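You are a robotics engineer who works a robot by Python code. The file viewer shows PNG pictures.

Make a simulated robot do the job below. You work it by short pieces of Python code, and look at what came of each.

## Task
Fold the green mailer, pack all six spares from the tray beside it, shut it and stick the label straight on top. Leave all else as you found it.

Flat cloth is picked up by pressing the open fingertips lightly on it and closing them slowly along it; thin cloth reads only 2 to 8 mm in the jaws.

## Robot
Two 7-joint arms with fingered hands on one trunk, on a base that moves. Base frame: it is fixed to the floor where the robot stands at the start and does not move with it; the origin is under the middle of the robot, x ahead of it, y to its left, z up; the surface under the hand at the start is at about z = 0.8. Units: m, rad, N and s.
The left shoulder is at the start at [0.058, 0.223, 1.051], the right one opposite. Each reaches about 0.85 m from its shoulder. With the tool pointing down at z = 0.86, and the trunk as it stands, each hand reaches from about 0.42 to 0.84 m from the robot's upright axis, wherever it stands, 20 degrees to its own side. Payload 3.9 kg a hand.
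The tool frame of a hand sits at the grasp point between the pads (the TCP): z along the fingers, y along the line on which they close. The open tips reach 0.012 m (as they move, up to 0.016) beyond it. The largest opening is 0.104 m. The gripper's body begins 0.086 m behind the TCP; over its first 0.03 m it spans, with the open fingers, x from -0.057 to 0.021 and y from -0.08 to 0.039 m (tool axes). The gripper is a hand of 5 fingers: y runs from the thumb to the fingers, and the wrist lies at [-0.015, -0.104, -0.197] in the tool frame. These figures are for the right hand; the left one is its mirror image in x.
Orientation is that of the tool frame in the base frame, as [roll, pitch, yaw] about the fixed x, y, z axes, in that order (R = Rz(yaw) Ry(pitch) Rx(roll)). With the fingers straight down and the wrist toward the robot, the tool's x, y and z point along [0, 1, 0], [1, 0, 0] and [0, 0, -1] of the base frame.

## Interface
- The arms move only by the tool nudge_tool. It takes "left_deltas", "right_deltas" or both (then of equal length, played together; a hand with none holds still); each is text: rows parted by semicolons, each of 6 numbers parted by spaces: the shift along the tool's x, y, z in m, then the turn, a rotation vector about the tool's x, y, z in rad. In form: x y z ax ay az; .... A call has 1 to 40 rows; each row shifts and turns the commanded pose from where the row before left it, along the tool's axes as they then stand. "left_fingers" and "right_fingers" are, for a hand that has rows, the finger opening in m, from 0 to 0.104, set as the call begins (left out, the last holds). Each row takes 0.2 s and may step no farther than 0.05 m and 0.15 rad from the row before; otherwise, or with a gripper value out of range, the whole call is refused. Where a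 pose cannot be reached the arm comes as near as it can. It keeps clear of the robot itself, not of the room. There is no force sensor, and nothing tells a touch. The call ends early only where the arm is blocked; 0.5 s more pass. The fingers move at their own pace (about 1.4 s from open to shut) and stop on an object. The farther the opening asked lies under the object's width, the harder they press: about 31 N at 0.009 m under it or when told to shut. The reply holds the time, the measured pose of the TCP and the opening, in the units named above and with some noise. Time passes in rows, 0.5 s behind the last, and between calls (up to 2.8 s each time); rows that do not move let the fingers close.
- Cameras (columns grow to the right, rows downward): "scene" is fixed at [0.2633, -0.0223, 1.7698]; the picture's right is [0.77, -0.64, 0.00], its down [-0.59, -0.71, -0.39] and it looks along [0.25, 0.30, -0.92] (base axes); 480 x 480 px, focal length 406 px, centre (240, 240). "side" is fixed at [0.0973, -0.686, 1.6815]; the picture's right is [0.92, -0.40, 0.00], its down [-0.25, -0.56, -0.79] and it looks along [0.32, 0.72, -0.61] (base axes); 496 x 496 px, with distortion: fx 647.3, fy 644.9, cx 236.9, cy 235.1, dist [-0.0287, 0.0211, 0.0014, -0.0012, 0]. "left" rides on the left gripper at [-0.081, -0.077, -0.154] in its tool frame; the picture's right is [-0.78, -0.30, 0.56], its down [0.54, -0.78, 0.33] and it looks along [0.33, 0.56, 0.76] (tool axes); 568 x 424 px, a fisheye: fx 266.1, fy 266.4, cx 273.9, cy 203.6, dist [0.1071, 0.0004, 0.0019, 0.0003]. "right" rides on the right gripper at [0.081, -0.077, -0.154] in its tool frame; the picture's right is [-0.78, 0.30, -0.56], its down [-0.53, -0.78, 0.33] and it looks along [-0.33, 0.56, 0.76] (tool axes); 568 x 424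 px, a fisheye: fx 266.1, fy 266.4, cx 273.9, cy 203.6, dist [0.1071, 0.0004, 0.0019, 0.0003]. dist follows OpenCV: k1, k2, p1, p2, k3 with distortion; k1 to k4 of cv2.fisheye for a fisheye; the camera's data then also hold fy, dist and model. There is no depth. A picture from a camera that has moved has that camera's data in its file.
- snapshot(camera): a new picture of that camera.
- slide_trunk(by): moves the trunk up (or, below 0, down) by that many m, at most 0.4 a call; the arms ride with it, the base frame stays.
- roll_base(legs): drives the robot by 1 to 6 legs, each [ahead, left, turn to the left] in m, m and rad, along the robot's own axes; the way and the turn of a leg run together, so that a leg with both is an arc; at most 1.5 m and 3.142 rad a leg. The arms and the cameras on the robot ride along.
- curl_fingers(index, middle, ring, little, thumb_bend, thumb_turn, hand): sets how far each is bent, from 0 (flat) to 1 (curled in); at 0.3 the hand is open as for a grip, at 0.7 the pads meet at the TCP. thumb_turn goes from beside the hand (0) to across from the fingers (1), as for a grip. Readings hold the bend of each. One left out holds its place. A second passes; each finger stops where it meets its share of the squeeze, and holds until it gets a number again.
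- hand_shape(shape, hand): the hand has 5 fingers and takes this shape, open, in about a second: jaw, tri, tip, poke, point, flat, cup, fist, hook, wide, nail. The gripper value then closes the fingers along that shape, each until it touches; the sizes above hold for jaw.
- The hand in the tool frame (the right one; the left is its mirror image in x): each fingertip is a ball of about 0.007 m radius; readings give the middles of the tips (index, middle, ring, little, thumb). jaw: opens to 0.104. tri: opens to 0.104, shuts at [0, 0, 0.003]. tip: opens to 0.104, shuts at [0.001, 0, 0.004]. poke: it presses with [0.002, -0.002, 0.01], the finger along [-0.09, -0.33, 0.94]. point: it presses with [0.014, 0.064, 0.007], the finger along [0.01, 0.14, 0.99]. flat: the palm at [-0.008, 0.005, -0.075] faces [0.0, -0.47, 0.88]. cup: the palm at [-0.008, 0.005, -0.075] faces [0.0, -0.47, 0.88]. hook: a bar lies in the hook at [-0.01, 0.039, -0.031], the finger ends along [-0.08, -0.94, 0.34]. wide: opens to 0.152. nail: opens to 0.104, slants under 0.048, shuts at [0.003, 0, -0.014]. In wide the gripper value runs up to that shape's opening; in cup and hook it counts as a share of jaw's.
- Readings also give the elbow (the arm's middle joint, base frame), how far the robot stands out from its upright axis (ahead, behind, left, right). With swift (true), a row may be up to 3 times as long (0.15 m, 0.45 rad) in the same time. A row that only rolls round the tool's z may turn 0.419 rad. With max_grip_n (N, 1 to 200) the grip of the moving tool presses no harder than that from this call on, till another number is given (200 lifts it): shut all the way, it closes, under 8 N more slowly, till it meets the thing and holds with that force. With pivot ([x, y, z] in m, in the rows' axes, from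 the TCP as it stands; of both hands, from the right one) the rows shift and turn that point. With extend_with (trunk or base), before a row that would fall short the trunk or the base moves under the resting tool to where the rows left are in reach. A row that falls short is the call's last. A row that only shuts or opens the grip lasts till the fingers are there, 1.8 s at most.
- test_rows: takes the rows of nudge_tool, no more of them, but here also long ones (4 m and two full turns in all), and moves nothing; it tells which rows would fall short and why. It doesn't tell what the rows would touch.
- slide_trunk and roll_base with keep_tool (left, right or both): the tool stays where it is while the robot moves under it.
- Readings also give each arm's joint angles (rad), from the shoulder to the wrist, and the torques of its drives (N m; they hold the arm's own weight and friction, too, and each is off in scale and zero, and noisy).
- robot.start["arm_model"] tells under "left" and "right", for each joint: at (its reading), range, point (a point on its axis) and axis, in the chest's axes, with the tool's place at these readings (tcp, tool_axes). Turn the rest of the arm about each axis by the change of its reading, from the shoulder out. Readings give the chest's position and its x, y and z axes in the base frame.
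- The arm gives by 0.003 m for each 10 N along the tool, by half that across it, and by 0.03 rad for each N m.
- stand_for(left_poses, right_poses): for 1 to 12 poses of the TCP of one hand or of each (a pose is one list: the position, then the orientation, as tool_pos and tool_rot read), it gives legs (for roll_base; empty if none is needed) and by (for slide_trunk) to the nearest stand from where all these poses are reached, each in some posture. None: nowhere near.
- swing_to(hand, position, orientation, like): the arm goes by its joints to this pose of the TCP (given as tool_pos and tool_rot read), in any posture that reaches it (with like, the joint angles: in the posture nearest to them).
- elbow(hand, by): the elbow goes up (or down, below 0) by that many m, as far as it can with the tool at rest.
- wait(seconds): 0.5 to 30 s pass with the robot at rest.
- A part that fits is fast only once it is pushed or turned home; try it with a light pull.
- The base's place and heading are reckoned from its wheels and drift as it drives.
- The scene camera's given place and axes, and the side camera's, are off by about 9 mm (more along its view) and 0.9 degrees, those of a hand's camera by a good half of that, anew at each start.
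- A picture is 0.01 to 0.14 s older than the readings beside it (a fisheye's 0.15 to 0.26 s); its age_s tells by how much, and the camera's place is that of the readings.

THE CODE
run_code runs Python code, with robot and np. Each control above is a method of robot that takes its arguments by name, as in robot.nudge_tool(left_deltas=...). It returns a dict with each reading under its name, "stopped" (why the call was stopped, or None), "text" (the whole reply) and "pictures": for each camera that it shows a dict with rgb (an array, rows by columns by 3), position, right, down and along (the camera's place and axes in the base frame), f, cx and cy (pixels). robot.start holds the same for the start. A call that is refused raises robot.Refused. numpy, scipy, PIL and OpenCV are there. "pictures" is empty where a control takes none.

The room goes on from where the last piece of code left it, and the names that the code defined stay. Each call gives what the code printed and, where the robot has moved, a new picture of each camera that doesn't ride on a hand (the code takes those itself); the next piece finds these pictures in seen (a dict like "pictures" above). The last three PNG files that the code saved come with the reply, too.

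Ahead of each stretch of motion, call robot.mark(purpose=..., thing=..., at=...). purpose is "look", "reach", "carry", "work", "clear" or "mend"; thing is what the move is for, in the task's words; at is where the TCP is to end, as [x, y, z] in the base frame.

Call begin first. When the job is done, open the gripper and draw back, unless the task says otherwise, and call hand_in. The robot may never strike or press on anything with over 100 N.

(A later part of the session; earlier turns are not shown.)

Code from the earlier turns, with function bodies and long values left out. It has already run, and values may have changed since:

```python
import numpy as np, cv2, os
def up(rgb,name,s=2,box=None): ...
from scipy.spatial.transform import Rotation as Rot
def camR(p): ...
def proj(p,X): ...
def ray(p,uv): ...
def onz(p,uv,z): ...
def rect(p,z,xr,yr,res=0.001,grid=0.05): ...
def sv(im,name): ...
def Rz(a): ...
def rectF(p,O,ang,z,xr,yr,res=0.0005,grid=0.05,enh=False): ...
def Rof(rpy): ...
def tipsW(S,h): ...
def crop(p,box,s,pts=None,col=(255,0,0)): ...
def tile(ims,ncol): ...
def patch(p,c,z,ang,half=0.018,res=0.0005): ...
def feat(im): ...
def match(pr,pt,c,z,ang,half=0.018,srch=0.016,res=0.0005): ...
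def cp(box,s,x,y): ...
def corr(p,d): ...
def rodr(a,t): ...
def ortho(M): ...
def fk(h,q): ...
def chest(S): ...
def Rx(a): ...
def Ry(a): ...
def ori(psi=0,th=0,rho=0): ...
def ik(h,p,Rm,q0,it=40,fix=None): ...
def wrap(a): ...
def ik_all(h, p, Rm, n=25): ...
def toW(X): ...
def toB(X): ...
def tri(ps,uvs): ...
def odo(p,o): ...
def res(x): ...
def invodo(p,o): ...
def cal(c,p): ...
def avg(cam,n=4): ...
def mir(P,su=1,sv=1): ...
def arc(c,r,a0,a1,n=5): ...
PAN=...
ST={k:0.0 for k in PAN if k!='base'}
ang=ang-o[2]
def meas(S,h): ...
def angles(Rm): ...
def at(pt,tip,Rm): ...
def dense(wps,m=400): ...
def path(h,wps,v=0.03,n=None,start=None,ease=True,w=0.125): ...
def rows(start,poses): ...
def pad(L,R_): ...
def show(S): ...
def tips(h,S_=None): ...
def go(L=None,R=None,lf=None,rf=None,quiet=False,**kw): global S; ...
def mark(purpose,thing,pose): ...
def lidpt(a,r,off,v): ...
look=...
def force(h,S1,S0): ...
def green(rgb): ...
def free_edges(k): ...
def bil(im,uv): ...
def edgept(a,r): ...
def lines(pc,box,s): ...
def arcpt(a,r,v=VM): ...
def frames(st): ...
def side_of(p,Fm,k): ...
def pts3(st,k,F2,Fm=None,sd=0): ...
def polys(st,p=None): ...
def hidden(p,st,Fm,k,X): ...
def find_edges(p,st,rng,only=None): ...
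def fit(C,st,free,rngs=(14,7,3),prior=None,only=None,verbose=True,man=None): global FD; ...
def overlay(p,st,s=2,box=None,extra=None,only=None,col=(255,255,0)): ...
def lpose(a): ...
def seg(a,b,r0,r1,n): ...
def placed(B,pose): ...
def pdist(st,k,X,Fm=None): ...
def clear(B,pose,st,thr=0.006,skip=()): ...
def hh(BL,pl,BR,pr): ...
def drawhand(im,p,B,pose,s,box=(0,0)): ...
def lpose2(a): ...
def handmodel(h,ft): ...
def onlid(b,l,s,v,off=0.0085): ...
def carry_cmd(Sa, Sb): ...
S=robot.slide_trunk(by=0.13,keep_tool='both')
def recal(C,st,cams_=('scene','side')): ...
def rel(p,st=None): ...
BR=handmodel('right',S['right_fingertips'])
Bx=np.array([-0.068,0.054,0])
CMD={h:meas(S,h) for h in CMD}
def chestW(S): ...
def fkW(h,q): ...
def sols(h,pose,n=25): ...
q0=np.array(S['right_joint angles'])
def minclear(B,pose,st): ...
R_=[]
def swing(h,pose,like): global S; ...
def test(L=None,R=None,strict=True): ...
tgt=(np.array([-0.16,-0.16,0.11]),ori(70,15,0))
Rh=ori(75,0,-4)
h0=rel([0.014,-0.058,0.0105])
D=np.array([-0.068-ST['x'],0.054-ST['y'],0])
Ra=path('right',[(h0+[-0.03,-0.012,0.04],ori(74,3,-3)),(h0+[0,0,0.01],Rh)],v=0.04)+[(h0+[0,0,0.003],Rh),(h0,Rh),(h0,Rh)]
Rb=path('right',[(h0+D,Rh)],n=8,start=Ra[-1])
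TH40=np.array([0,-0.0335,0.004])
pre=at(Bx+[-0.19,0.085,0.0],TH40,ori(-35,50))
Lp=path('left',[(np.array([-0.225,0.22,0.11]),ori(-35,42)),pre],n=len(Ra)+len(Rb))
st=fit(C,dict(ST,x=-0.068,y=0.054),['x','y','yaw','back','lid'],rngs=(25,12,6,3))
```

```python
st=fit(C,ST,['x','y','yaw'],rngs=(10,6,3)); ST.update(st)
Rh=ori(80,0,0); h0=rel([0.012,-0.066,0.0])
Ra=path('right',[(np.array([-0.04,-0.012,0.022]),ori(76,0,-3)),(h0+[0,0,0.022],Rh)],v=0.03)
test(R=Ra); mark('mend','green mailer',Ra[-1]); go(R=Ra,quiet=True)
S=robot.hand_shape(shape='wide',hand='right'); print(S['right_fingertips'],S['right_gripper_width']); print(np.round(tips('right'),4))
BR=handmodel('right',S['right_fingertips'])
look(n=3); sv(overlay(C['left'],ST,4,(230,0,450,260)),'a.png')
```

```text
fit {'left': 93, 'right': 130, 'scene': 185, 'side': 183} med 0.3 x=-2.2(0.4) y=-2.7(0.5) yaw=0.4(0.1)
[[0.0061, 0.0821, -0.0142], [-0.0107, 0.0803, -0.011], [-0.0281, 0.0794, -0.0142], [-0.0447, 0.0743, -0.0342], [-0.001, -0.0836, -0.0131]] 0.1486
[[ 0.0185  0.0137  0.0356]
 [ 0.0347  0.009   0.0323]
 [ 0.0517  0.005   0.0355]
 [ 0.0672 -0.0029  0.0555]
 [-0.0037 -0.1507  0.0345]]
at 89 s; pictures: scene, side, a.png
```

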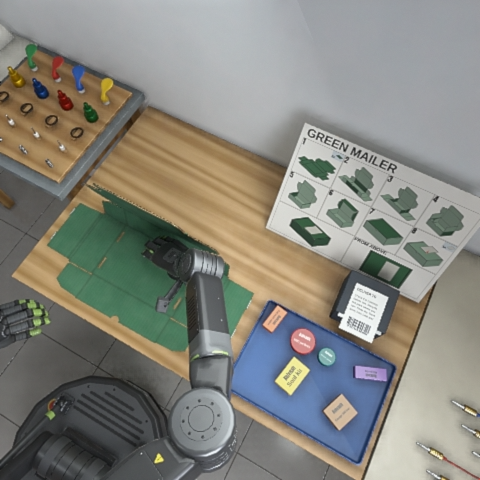

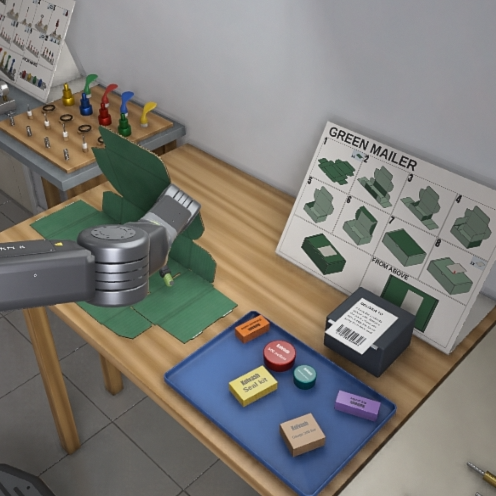

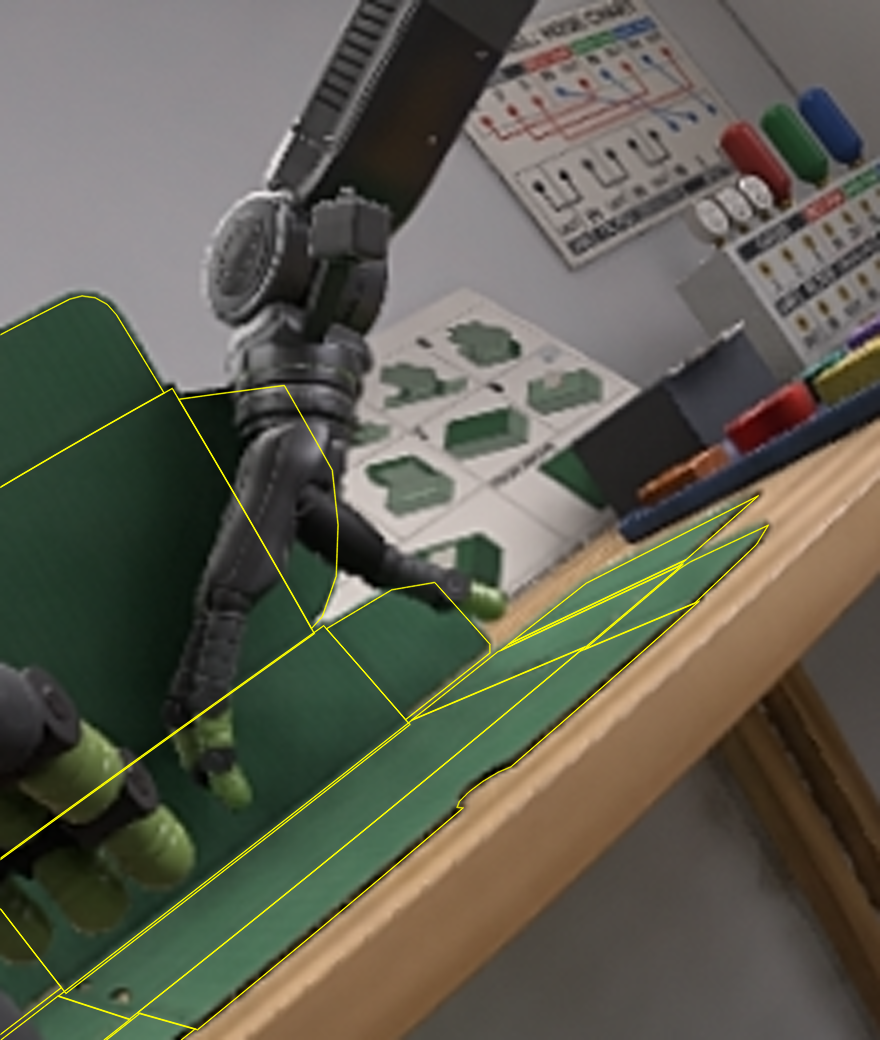

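```python
S=robot.curl_fingers(index=0.1,middle=0.1,ring=0.1,hand='right'); ft=np.array(S['right_fingertips']); print(ft,S['right_bend'])
BR=handmodel('right',ft)
th=np.degrees(np.arctan2(ft[1,2]-ft[4,2],ft[1,1]-ft[4,1])); Rh=ori(80,th,0); zz=(ft@Rh.T)[:,2]; print(th,zz)
h0=rel([0.008,-0.08,0.0085-min(zz)-0.003]); D=np.array([-0.068-ST['x'],0.054-ST['y'],0])
print(np.round(ft@Rh.T+h0,4)); print(clear(BR,(h0,Rh),dict(ST,front=135),0.008))
Ra=path('right',[(h0+[0,0,0.009],Rh)],n=3)+[(h0+[0,0,0.003],Rh),(h0,Rh),(h0,Rh)]
Rb=path('right',[(h0+D,Rh)],n=9,start=Ra[-1])
test(R=Ra+Rb); mark('work','green mailer',Rb[-1])
go(R=Ra+Rb); print(np.round(tips('right'),4))
look(n=3)
ex=fit({c:C[c] for c in('scene',)},dict(ST,x=-0.068,y=0.054),['x','y','yaw'],rngs=(25,12,6))
sv(overlay(C['scene'],ex,4,(0,130,280,380)),'a.png')
```

```text
[[ 0.0094  0.0852 -0.0131]
 [-0.0112  0.0873 -0.0046]
 [-0.0306  0.086  -0.0138]
 [-0.0464  0.078  -0.0378]
 [-0.0007 -0.0826 -0.0151]] [0.1, 0.13, 0.1, 0.0, 0.0, 1.0]
3.5364421240962534 [0.01833048 0.0099762  0.01907849 0.04253932 0.0099762 ]
[[ 0.0118  0.0019  0.0139]
 [ 0.0325  0.0009  0.0055]
 [ 0.0513 -0.0043  0.0146]
 [ 0.0652 -0.0163  0.0381]
 [-0.0074 -0.1649  0.0055]]
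['index_tip/base 7', 'middle_tip/table -1', 'middle_tip/base -2', 'ring_tip/base 7', 'thumb_tip/table -1', 'thumb_tip/outR -2']
t 93.9 stopped None chest [-0.57   0.016  0.389] [-0.305, 0.086]
left [-0.2447  0.1291  0.0287] [-35.   50.2  -0.2] err mm [-1.8  0.7  0.5] mrad [-3. -1. -3.] w 0.0496 jaw [0.51, 0.51, 0.51, 0.51, 0.5, 1.0] 
   q [0.859, 1.019, -2.131, 2.142, 1.686, 1.089, -0.934] tau [6.36, 5.46, 3.42, 4.99, -0.82, 0.66, 0.02] elb [-0.41  0.51  0.26]
right [-0.0578 -0.0259 -0.0026] [79.9  2.9  0.2] err mm [1.5 0.1 1.9] mrad [-10.   5.  -2.] w 0.1546 fingers [0.1, 0.1, 0.1, 0.0, 0.0, 1.0] 
   q [1.401, 0.506, -1.915, 1.379, 2.061, -0.543, -0.883] tau [16.93, 0.17, 4.62, 1.35, 0.52, 0.51, 0.24] elb [-0.24 -0.35  0.33]
[[-0.0522  0.0589  0.0148]
 [-0.031   0.0623  0.0089]
 [-0.013   0.0531  0.016 ]
 [ 0.0013  0.0408  0.039 ]
 [-0.0697 -0.109   0.0093]]
fit {'scene': 15} med 0.17 x=-75.7(5.3) y=50.9(17.0) yaw=-1.4(1.6)
at 94 s; pictures: scene, side, a.png
```

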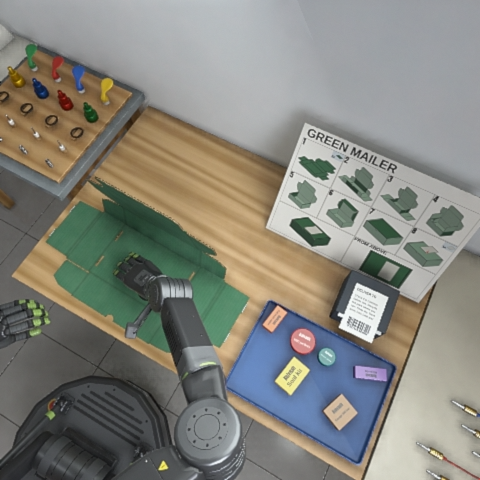

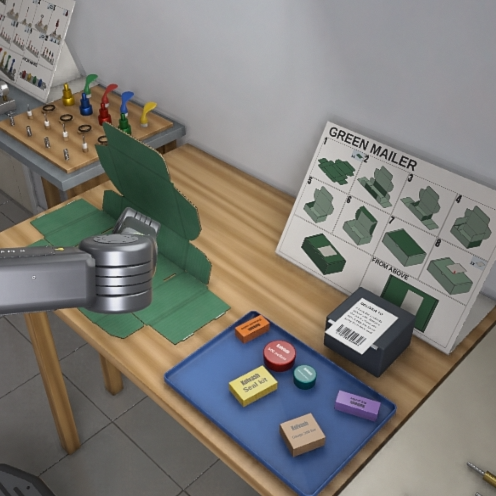

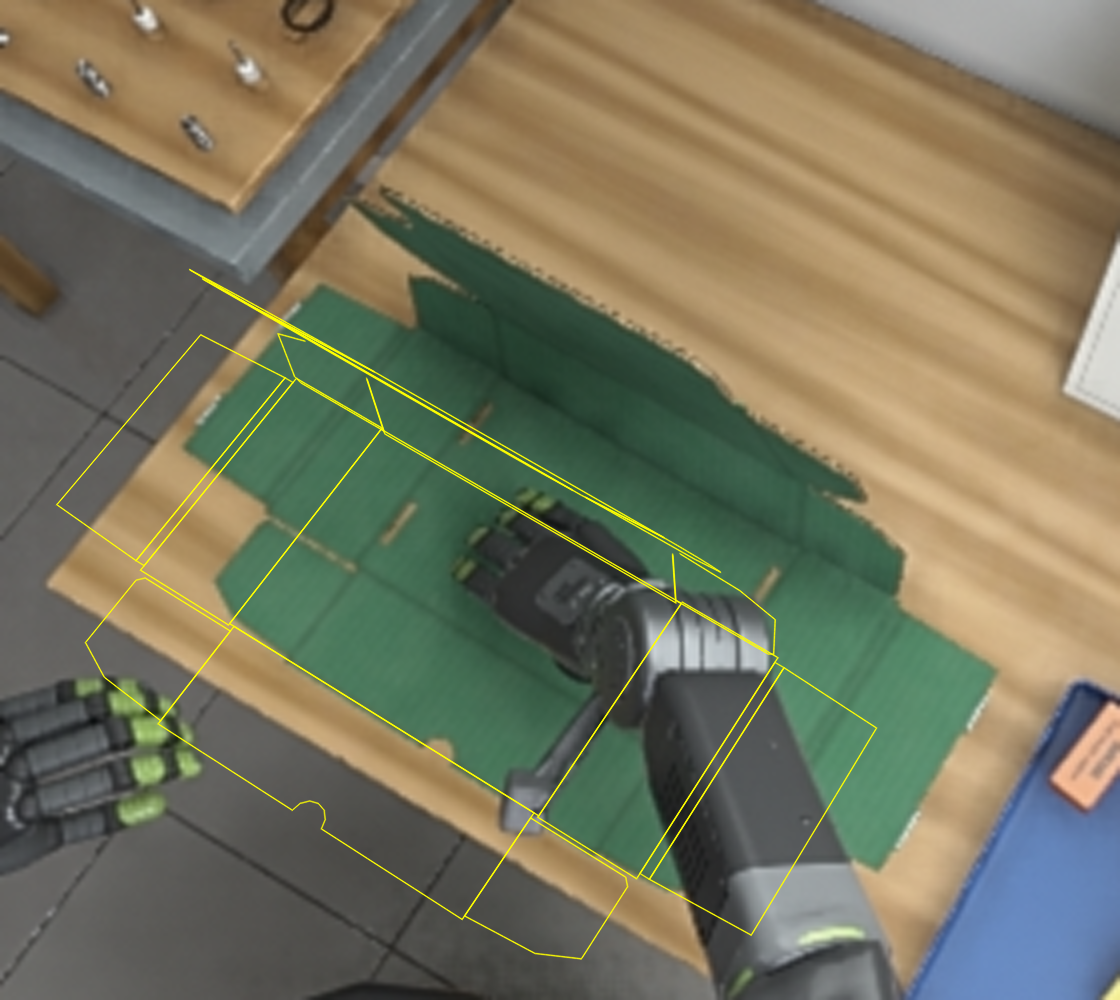

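```python
st=fit(C,dict(ST,x=-0.01,y=0.002,yaw=-2),['x','y','yaw','back','lid'],rngs=(20,10,5,3)); ST.update(st); S1=S
p0=CMD['right'][0]+[0,0,-0.005]; d=np.array([-0.068-ST['x'],0.054-ST['y'],0]); d*=0.022/np.linalg.norm(d)
Ra=[(p0+[0,0,0.002],Rh),(p0,Rh)]+[(p0+d*f,Rh) for f in(0.1,0.3,0.55,0.8,1.0)]
mark('work','green mailer',Ra[-1]); go(R=Ra); print(np.round(tips('right'),4),force('right',S,S1))
look(n=3); st=fit(C,dict(ST,x=ST['x']+d[0]/2,y=ST['y']+d[1]/2),['x','y','yaw'],rngs=(25,12,6,3))
sv(overlay(C['scene'],st,4,(0,130,280,380)),'a.png'); sv(overlay(C['right'],st,2),'b.png')
```

```text
fit {'left': 130, 'right': 133, 'scene': 191, 'side': 213} med 0.23 x=-6.2(0.4) y=4.1(0.5) yaw=-1.8(0.0) back=74.3(0.3) lid=25.3(0.4)
t 95.6 stopped None chest [-0.571  0.015  0.389] [-0.305, 0.086]
left [-0.2449  0.129   0.0288] [-35.   50.2  -0.2] err mm [-2.1  0.6  0.6] mrad [-3. -1. -3.] w 0.0496 jaw [0.51, 0.51, 0.51, 0.51, 0.5, 1.0] 
   q [0.859, 1.019, -2.131, 2.142, 1.686, 1.089, -0.934] tau [6.34, 5.37, 3.51, 4.88, -0.82, 0.65, 0.02] elb [-0.41  0.51  0.26]
right [-0.074  -0.0127 -0.0044] [80.   3.  -0.2] err mm [ 2.5 -0.6  5.1] mrad [-10.  -1.  -1.] w 0.1549 fingers [0.1, 0.1, 0.1, 0.0, 0.0, 1.0] 
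   q [1.428, 0.494, -1.967, 1.445, 1.998, -0.48, -0.778] tau [12.47, -1.87, 2.97, 2.14, 0.5, 0.08, 0.21] elb [-0.24 -0.35  0.33]
[[-0.0686  0.0721  0.013 ]
 [-0.0473  0.0749  0.0083]
 [-0.0294  0.0663  0.0144]
 [-0.0152  0.054   0.0375]
 [-0.0867 -0.0968  0.0076]] [-1.1  3.6 -7.7]
fit {'left': 133, 'right': 127, 'scene': 191, 'side': 216} med 0.37 x=-11.4(0.4) y=7.5(0.5) yaw=-2.5(0.1)
at 96 s; pictures: scene, side, a.png, b.png
```

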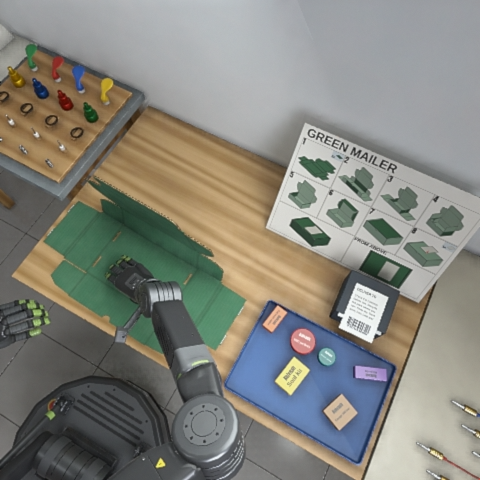

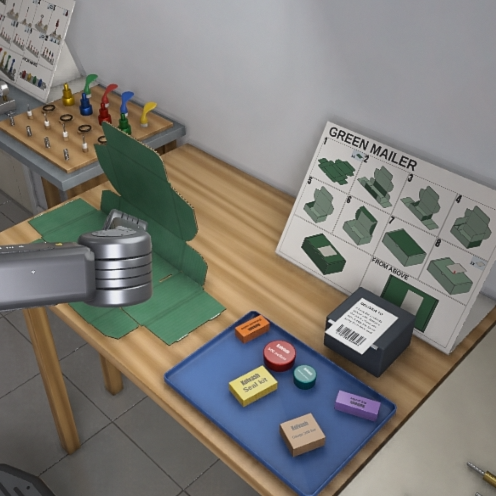

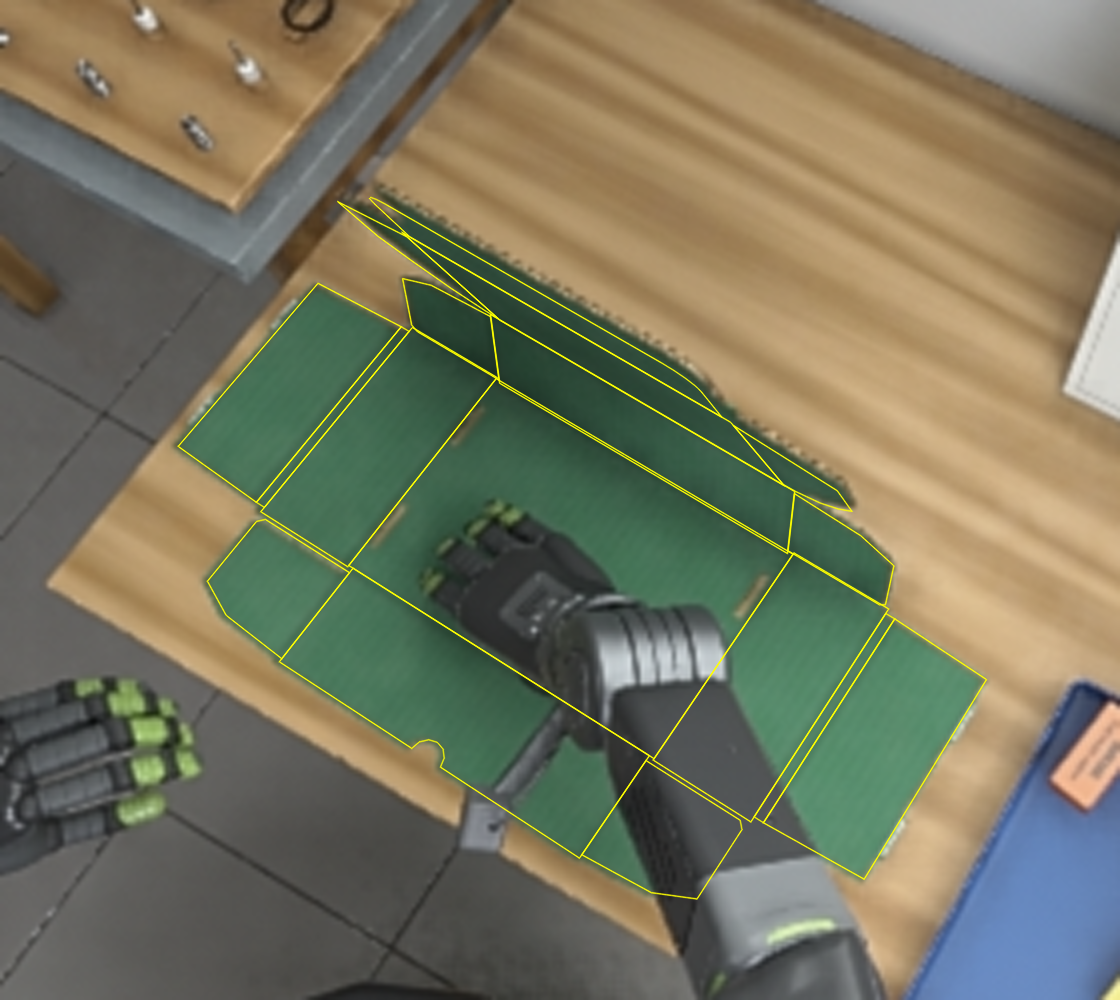

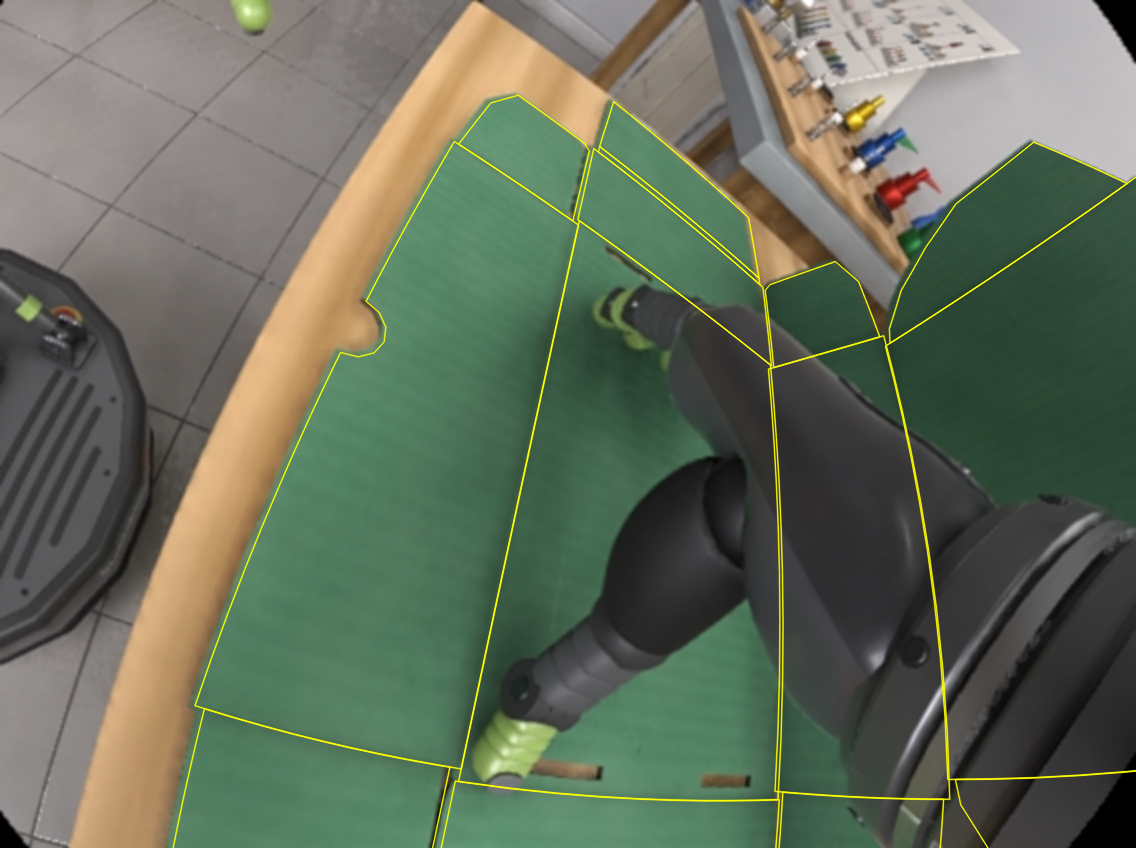

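```python
st=fit(C,st,['x','y','yaw','back','lid'],rngs=(6,3)); ST.update(st)
look(n=8); p,Rm=meas(S,'left'); c=np.array(S['left_fingertips'][4])
def lines(pc,half,s):
    uv0=proj(pc,toB(Rm@c+p))[0].astype(int); box=(max(uv0[0]-half,0),max(uv0[1]-half,0),max(uv0[0]-half,0)+2*half,max(uv0[1]-half,0)+2*half)
    im=crop(pc,box,s).copy()
    for a,col in((-15,(255,0,0)),(10,(255,255,0)),(35,(0,200,255))):
        d=-np.array([0.0,np.sin(np.radians(a)),np.cos(np.radians(a))]); Q=toB(np.array([c,c+0.018*d])@Rm.T+p); uv=((proj(pc,Q)-box[:2]+.5)*s).astype(int)
        cv2.line(im,tuple(uv[0].tolist()),tuple(uv[1].tolist()),col,1)
    return im
sv(tile([lines(C['left'],40,9),lines(C['right'],30,12),lines(C['scene'],24,15),lines(C['side'],24,15)],2),'a.png')
```

```text
fit {'left': 135, 'right': 127, 'scene': 194, 'side': 213} med 0.23 x=-12.4(0.4) y=8.3(0.5) yaw=-2.5(0.0) back=73.2(0.3) lid=25.4(0.4)
at 96 s; pictures: a.png
```

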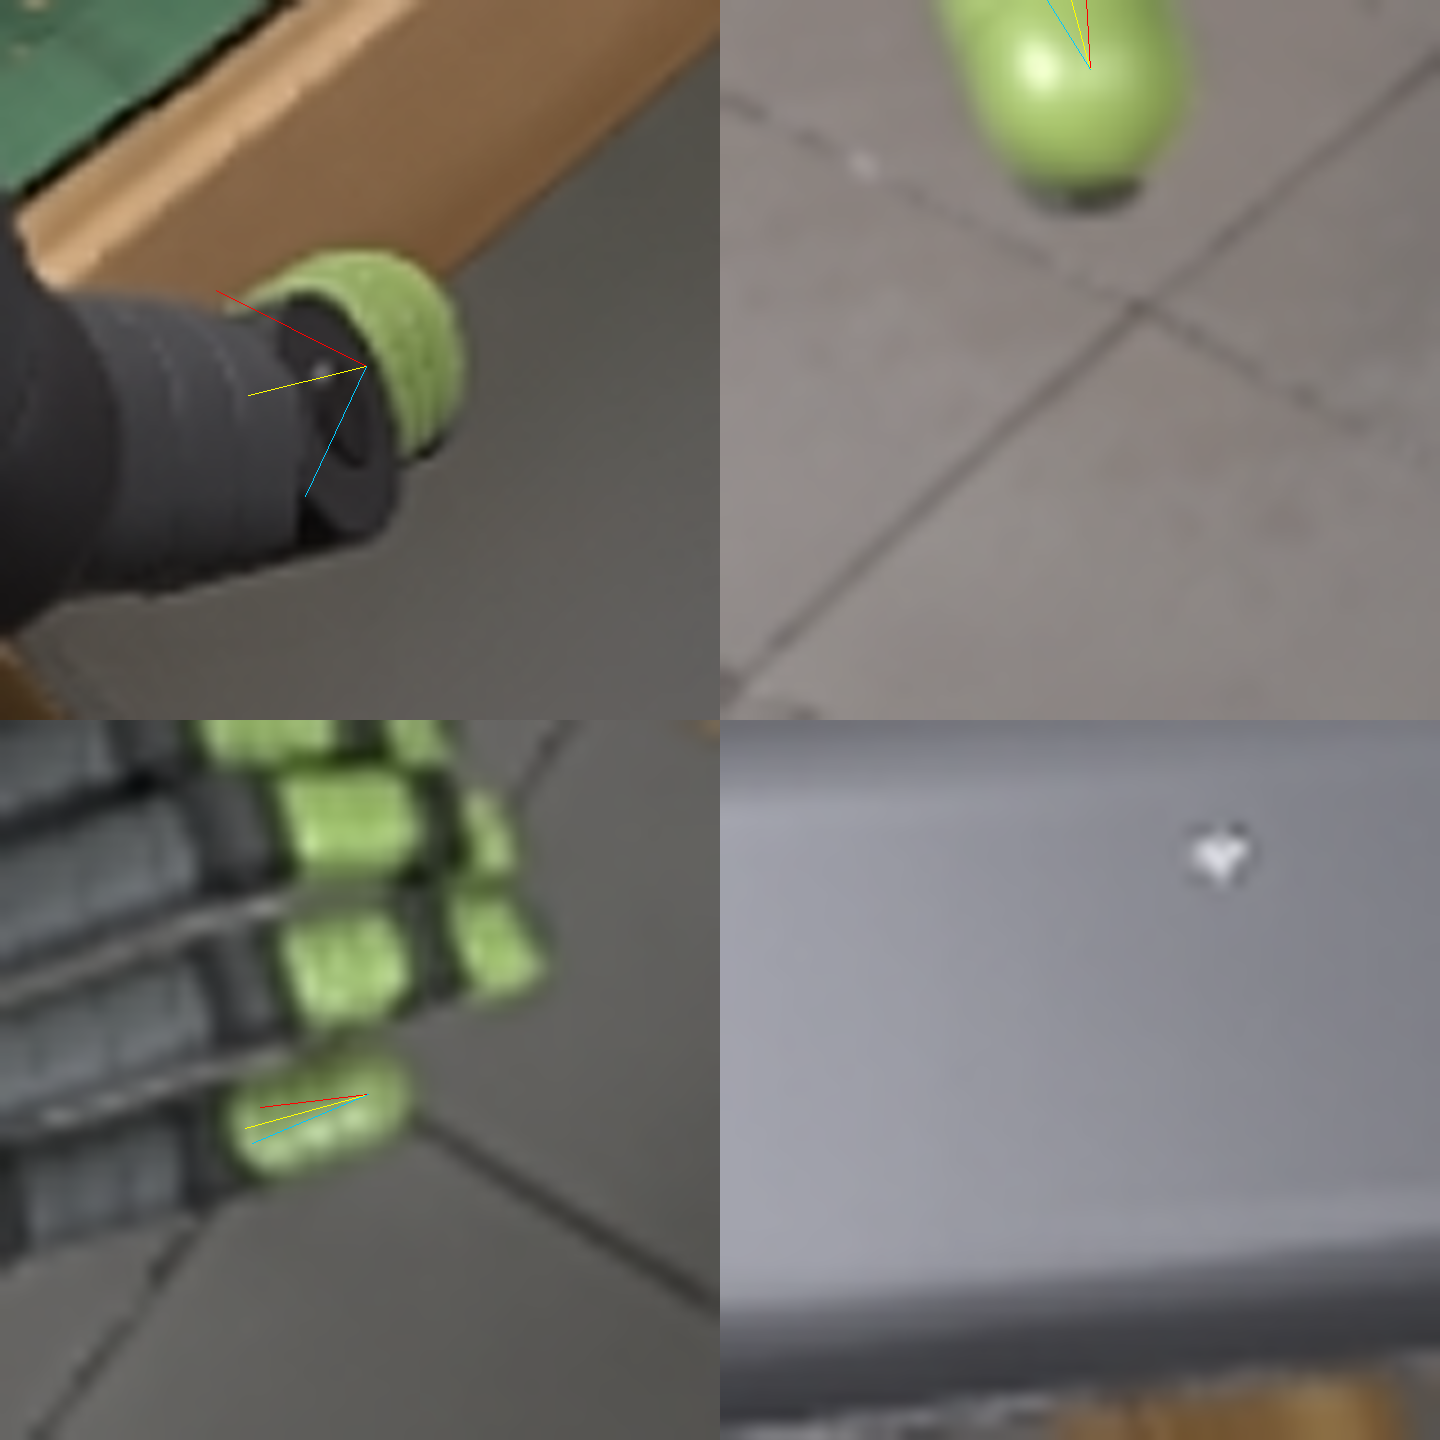

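```python
import inspect
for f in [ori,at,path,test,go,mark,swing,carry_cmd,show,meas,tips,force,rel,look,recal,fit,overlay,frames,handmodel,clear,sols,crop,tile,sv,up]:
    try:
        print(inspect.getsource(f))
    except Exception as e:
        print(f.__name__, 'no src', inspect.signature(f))
print(ST)
C=look(['scene','side','left','right'],2)
sv(tile([overlay(C['scene'],ST,2),overlay(C['side'],ST,2)]),'a.png')
```

```text
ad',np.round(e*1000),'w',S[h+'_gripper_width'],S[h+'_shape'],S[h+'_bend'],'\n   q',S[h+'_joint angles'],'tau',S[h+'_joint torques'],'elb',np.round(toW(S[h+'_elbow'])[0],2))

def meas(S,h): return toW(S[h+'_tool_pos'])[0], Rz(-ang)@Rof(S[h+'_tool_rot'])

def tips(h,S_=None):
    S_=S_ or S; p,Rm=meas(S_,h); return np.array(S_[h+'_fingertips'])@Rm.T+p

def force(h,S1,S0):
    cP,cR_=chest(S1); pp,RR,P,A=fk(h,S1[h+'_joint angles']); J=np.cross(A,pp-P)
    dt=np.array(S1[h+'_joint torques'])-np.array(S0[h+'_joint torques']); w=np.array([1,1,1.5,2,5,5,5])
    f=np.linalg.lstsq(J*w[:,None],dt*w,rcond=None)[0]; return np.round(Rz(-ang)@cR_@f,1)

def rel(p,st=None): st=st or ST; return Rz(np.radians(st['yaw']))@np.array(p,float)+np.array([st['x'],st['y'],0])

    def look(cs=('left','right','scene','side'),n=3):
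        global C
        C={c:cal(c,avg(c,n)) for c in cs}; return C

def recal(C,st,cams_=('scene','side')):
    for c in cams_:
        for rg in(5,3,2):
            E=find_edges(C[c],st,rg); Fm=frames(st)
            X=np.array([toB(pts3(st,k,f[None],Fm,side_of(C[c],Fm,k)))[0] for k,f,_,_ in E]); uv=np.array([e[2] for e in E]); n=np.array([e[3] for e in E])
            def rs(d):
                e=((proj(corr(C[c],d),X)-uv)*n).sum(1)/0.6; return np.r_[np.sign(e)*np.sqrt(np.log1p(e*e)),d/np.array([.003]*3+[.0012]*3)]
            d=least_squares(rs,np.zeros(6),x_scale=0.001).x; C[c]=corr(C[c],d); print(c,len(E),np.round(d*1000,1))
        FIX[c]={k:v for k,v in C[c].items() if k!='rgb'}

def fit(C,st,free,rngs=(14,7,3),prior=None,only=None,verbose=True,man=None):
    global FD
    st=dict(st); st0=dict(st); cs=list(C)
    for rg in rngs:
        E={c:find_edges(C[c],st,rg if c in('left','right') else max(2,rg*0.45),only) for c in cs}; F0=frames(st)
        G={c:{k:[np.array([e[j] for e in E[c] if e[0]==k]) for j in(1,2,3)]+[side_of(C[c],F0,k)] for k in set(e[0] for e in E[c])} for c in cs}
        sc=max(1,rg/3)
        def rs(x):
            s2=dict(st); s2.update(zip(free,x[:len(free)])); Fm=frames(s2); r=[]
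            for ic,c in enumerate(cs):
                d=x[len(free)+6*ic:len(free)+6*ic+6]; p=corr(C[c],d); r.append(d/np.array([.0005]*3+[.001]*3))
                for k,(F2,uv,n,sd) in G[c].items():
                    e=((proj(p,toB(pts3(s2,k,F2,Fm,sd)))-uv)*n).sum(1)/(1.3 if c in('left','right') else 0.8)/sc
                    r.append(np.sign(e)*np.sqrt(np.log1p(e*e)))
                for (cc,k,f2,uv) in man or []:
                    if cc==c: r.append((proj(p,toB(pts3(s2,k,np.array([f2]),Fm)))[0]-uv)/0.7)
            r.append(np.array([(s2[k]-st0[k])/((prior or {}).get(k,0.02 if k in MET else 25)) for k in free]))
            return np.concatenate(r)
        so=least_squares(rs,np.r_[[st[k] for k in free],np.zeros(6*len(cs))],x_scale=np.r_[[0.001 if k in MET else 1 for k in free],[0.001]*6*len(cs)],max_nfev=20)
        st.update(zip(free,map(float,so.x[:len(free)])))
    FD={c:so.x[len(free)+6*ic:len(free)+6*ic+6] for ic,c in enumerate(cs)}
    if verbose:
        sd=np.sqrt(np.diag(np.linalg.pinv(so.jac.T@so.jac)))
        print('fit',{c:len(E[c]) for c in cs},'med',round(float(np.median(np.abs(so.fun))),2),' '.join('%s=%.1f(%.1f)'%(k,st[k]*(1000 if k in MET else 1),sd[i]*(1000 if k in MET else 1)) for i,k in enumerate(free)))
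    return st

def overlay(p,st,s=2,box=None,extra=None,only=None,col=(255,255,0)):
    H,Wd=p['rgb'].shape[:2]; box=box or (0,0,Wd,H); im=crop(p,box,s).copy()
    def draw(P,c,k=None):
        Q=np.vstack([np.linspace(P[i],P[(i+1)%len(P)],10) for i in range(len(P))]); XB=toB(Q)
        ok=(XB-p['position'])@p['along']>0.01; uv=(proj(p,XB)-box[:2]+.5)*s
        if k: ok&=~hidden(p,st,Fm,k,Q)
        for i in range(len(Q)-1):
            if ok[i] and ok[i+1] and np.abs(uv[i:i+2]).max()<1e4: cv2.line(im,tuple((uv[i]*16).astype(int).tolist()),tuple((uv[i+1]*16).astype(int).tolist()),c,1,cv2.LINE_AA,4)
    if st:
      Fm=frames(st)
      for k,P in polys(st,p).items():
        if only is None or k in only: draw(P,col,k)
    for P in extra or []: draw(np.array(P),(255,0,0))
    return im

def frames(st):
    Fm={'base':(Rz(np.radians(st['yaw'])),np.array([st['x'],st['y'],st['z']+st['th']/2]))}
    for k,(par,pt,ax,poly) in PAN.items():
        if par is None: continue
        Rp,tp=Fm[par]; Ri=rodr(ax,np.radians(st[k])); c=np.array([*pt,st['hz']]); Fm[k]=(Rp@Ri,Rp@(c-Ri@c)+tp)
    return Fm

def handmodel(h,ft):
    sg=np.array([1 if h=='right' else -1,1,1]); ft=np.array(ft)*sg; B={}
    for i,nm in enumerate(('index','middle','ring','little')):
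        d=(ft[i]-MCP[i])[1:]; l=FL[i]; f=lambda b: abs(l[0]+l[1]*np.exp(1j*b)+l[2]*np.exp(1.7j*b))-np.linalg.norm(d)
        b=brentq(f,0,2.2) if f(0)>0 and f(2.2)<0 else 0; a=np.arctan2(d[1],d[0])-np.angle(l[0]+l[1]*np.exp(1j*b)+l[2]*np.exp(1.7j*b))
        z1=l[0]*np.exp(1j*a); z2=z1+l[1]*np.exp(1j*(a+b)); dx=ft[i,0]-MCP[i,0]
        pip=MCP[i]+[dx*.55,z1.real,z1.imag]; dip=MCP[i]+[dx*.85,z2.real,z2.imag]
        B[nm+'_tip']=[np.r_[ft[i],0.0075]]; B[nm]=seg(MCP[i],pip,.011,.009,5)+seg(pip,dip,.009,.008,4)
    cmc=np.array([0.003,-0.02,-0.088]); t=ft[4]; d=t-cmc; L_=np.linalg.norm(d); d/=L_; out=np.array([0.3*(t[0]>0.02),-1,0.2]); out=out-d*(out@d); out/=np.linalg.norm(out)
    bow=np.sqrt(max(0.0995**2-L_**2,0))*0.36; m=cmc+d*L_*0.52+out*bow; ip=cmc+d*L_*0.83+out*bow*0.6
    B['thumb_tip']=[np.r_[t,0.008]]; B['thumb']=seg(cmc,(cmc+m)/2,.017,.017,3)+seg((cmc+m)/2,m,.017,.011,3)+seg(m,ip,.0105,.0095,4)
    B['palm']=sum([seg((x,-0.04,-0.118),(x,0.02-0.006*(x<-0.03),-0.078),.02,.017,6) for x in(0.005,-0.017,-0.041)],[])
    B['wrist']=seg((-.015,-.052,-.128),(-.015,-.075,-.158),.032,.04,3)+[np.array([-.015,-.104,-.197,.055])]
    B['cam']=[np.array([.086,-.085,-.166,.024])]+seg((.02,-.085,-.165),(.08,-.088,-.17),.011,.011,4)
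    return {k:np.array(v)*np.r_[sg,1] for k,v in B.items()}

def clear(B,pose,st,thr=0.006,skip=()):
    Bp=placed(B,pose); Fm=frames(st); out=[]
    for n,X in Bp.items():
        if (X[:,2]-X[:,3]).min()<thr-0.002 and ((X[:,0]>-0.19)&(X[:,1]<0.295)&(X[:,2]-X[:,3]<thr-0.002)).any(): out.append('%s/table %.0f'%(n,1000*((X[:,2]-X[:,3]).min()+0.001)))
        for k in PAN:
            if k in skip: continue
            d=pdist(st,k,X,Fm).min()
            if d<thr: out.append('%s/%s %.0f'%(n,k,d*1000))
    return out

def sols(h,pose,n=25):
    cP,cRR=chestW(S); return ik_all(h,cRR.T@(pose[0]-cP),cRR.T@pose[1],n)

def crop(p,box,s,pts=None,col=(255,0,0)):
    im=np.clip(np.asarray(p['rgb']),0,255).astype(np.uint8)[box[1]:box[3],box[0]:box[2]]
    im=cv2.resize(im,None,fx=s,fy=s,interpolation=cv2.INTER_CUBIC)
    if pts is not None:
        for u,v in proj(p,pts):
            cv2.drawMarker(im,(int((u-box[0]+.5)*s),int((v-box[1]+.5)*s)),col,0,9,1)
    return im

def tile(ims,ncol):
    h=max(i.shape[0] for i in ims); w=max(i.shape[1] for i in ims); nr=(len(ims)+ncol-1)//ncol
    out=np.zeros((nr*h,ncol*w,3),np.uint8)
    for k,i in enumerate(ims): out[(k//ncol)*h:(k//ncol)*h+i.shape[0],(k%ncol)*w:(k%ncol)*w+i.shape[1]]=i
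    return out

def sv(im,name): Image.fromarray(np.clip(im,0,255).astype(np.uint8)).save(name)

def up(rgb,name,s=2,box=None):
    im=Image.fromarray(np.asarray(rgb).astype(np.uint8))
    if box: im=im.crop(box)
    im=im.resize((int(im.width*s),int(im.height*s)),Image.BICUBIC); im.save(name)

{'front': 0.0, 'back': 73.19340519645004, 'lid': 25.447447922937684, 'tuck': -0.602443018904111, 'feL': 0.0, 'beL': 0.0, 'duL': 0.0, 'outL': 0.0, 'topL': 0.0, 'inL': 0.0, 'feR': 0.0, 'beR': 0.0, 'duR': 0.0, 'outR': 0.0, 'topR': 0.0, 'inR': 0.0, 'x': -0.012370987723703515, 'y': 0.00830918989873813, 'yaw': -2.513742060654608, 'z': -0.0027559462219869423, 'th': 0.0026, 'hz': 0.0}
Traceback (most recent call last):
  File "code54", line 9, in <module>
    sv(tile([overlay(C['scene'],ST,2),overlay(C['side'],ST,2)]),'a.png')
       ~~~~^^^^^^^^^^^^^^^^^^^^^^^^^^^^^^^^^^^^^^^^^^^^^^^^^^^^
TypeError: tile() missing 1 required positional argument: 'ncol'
at 96 s; pictures: none, as the robot has not moved
```

```python
sv(tile([overlay(C['scene'],ST,2),overlay(C['side'],ST,2)],2),'a.png')
sv(tile([crop(C['left'],(0,0,568,424),1.6),crop(C['right'],(0,0,568,424),1.6)],2),'b.png')
print(PAN)
```

```text
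{'base': (None, None, None, [(-0.0765, -0.1185), (0.0765, -0.1185), (0.0765, 0.1185), (-0.0765, 0.1185)]), 'front': ('base', (-0.0765, 0), (0, 1, 0), [(-0.0765, -0.115), (-0.0765, 0.115), (-0.1478, 0.115), (-0.1478, 0.011), (np.float64(-0.14229999999999998), np.float64(0.009526279441628824)), (np.float64(-0.13827372055837117), np.float64(0.005499999999999999)), (np.float64(-0.13679999999999998), np.float64(0.0)), (np.float64(-0.13827372055837117), np.float64(-0.005499999999999999)), (np.float64(-0.14229999999999998), np.float64(-0.009526279441628824)), (-0.1478, -0.011), (-0.1478, -0.115)]), 'back': ('base', (0.0765, 0), (0, -1, 0), [(0.0765, -0.115), (0.1478, -0.115), (0.1478, 0.115), (0.0765, 0.115)]), 'lid': ('back', (0.1478, 0), (0, -1, 0), [(0.1478, -0.1075), (0.2975, -0.1075), (0.2975, 0.1075), (0.1478, 0.1075)]), 'tuck': ('lid', (0.2975, 0), (0, -1, 0), [(0.2975, -0.102), (np.float64(0.3445), np.float64(-0.10200000000000001)), (np.float64(0.3513883017825716), np.float64(-0.10062983158520317)), (np.float64(0.35722792206135784), np.float64(-0.09672792206135786)), (np.float64(0.3611298315852031), np.float64(-0.09088830178257162)), (np.float64(0.3625), np.float64(-0.084)), (np.float64(0.3625), np.float64(0.084)), (np.float64(0.3611298315852031), np.float64(0.09088830178257162)), (np.float64(0.35722792206135784), np.float64(0.09672792206135786)), (np.float64(0.3513883017825716), np.float64(0.10062983158520317)), (np.float64(0.3445), np.float64(0.10200000000000001)), (0.2975, 0.102)]), 'feL': ('front', (0, 0.115), (1, 0, 0), [(-0.08, 0.115), (-0.08, 0.184), (-0.084, 0.188), (-0.131, 0.188), (-0.142, 0.163), (-0.1455, 0.115)]), 'beL': ('back', (0, 0.115), (1, 0, 0), [(0.08, 0.115), (0.08, 0.184), (0.084, 0.188), (0.131, 0.188), (0.142, 0.163), (0.1455, 0.115)]), 'duL': ('lid',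 (0, 0.1075), (1, 0, 0), [(0.151, 0.1075), (0.153, 0.117), (0.167, 0.137), (0.19, 0.154), (0.217, 0.168), (0.27, 0.168), (0.291, 0.1075)]), 'outL': ('base', (0, 0.1185), (1, 0, 0), [(-0.0775, 0.1185), (0.0775, 0.1185), (0.0775, 0.19), (-0.0775, 0.19)]), 'topL': ('outL', (0, 0.19), (1, 0, 0), [(-0.074, 0.19), (0.074, 0.19), (0.074, 0.1967), (-0.074, 0.1967)]), 'inL': ('topL', (0, 0.1967), (1, 0, 0), [(-0.074, 0.1967), (0.074, 0.1967), (0.0705, 0.266), (-0.0705, 0.266)]), 'feR': ('front', (0, -0.115), (-1, 0, 0), [(-0.08, -0.115), (-0.08, -0.184), (-0.084, -0.188), (-0.131, -0.188), (-0.142, -0.163), (-0.1455, -0.115)]), 'beR': ('back', (0, -0.115), (-1, 0, 0), [(0.08, -0.115), (0.08, -0.184), (0.084, -0.188), (0.131, -0.188), (0.142, -0.163), (0.1455, -0.115)]), 'duR': ('lid', (0, -0.1075), (-1, 0, 0), [(0.151, -0.1075), (0.153, -0.117), (0.167, -0.137), (0.19, -0.154), (0.217, -0.168), (0.27, -0.168), (0.291, -0.1075)]), 'outR': ('base', (0, -0.1185), (-1, 0, 0), [(-0.0775, -0.1185), (0.0775, -0.1185), (0.0775, -0.19), (-0.0775, -0.19)]), 'topR': ('outR', (0, -0.19), (-1, 0, 0), [(-0.074, -0.19), (0.074, -0.19), (0.074, -0.1967), (-0.074, -0.1967)]), 'inR': ('topR', (0, -0.1967), (-1, 0, 0), [(-0.074, -0.1967), (0.074, -0.1967), (0.0705, -0.266), (-0.0705, -0.266)])}
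at 96 s; pictures: a.png, b.png
```

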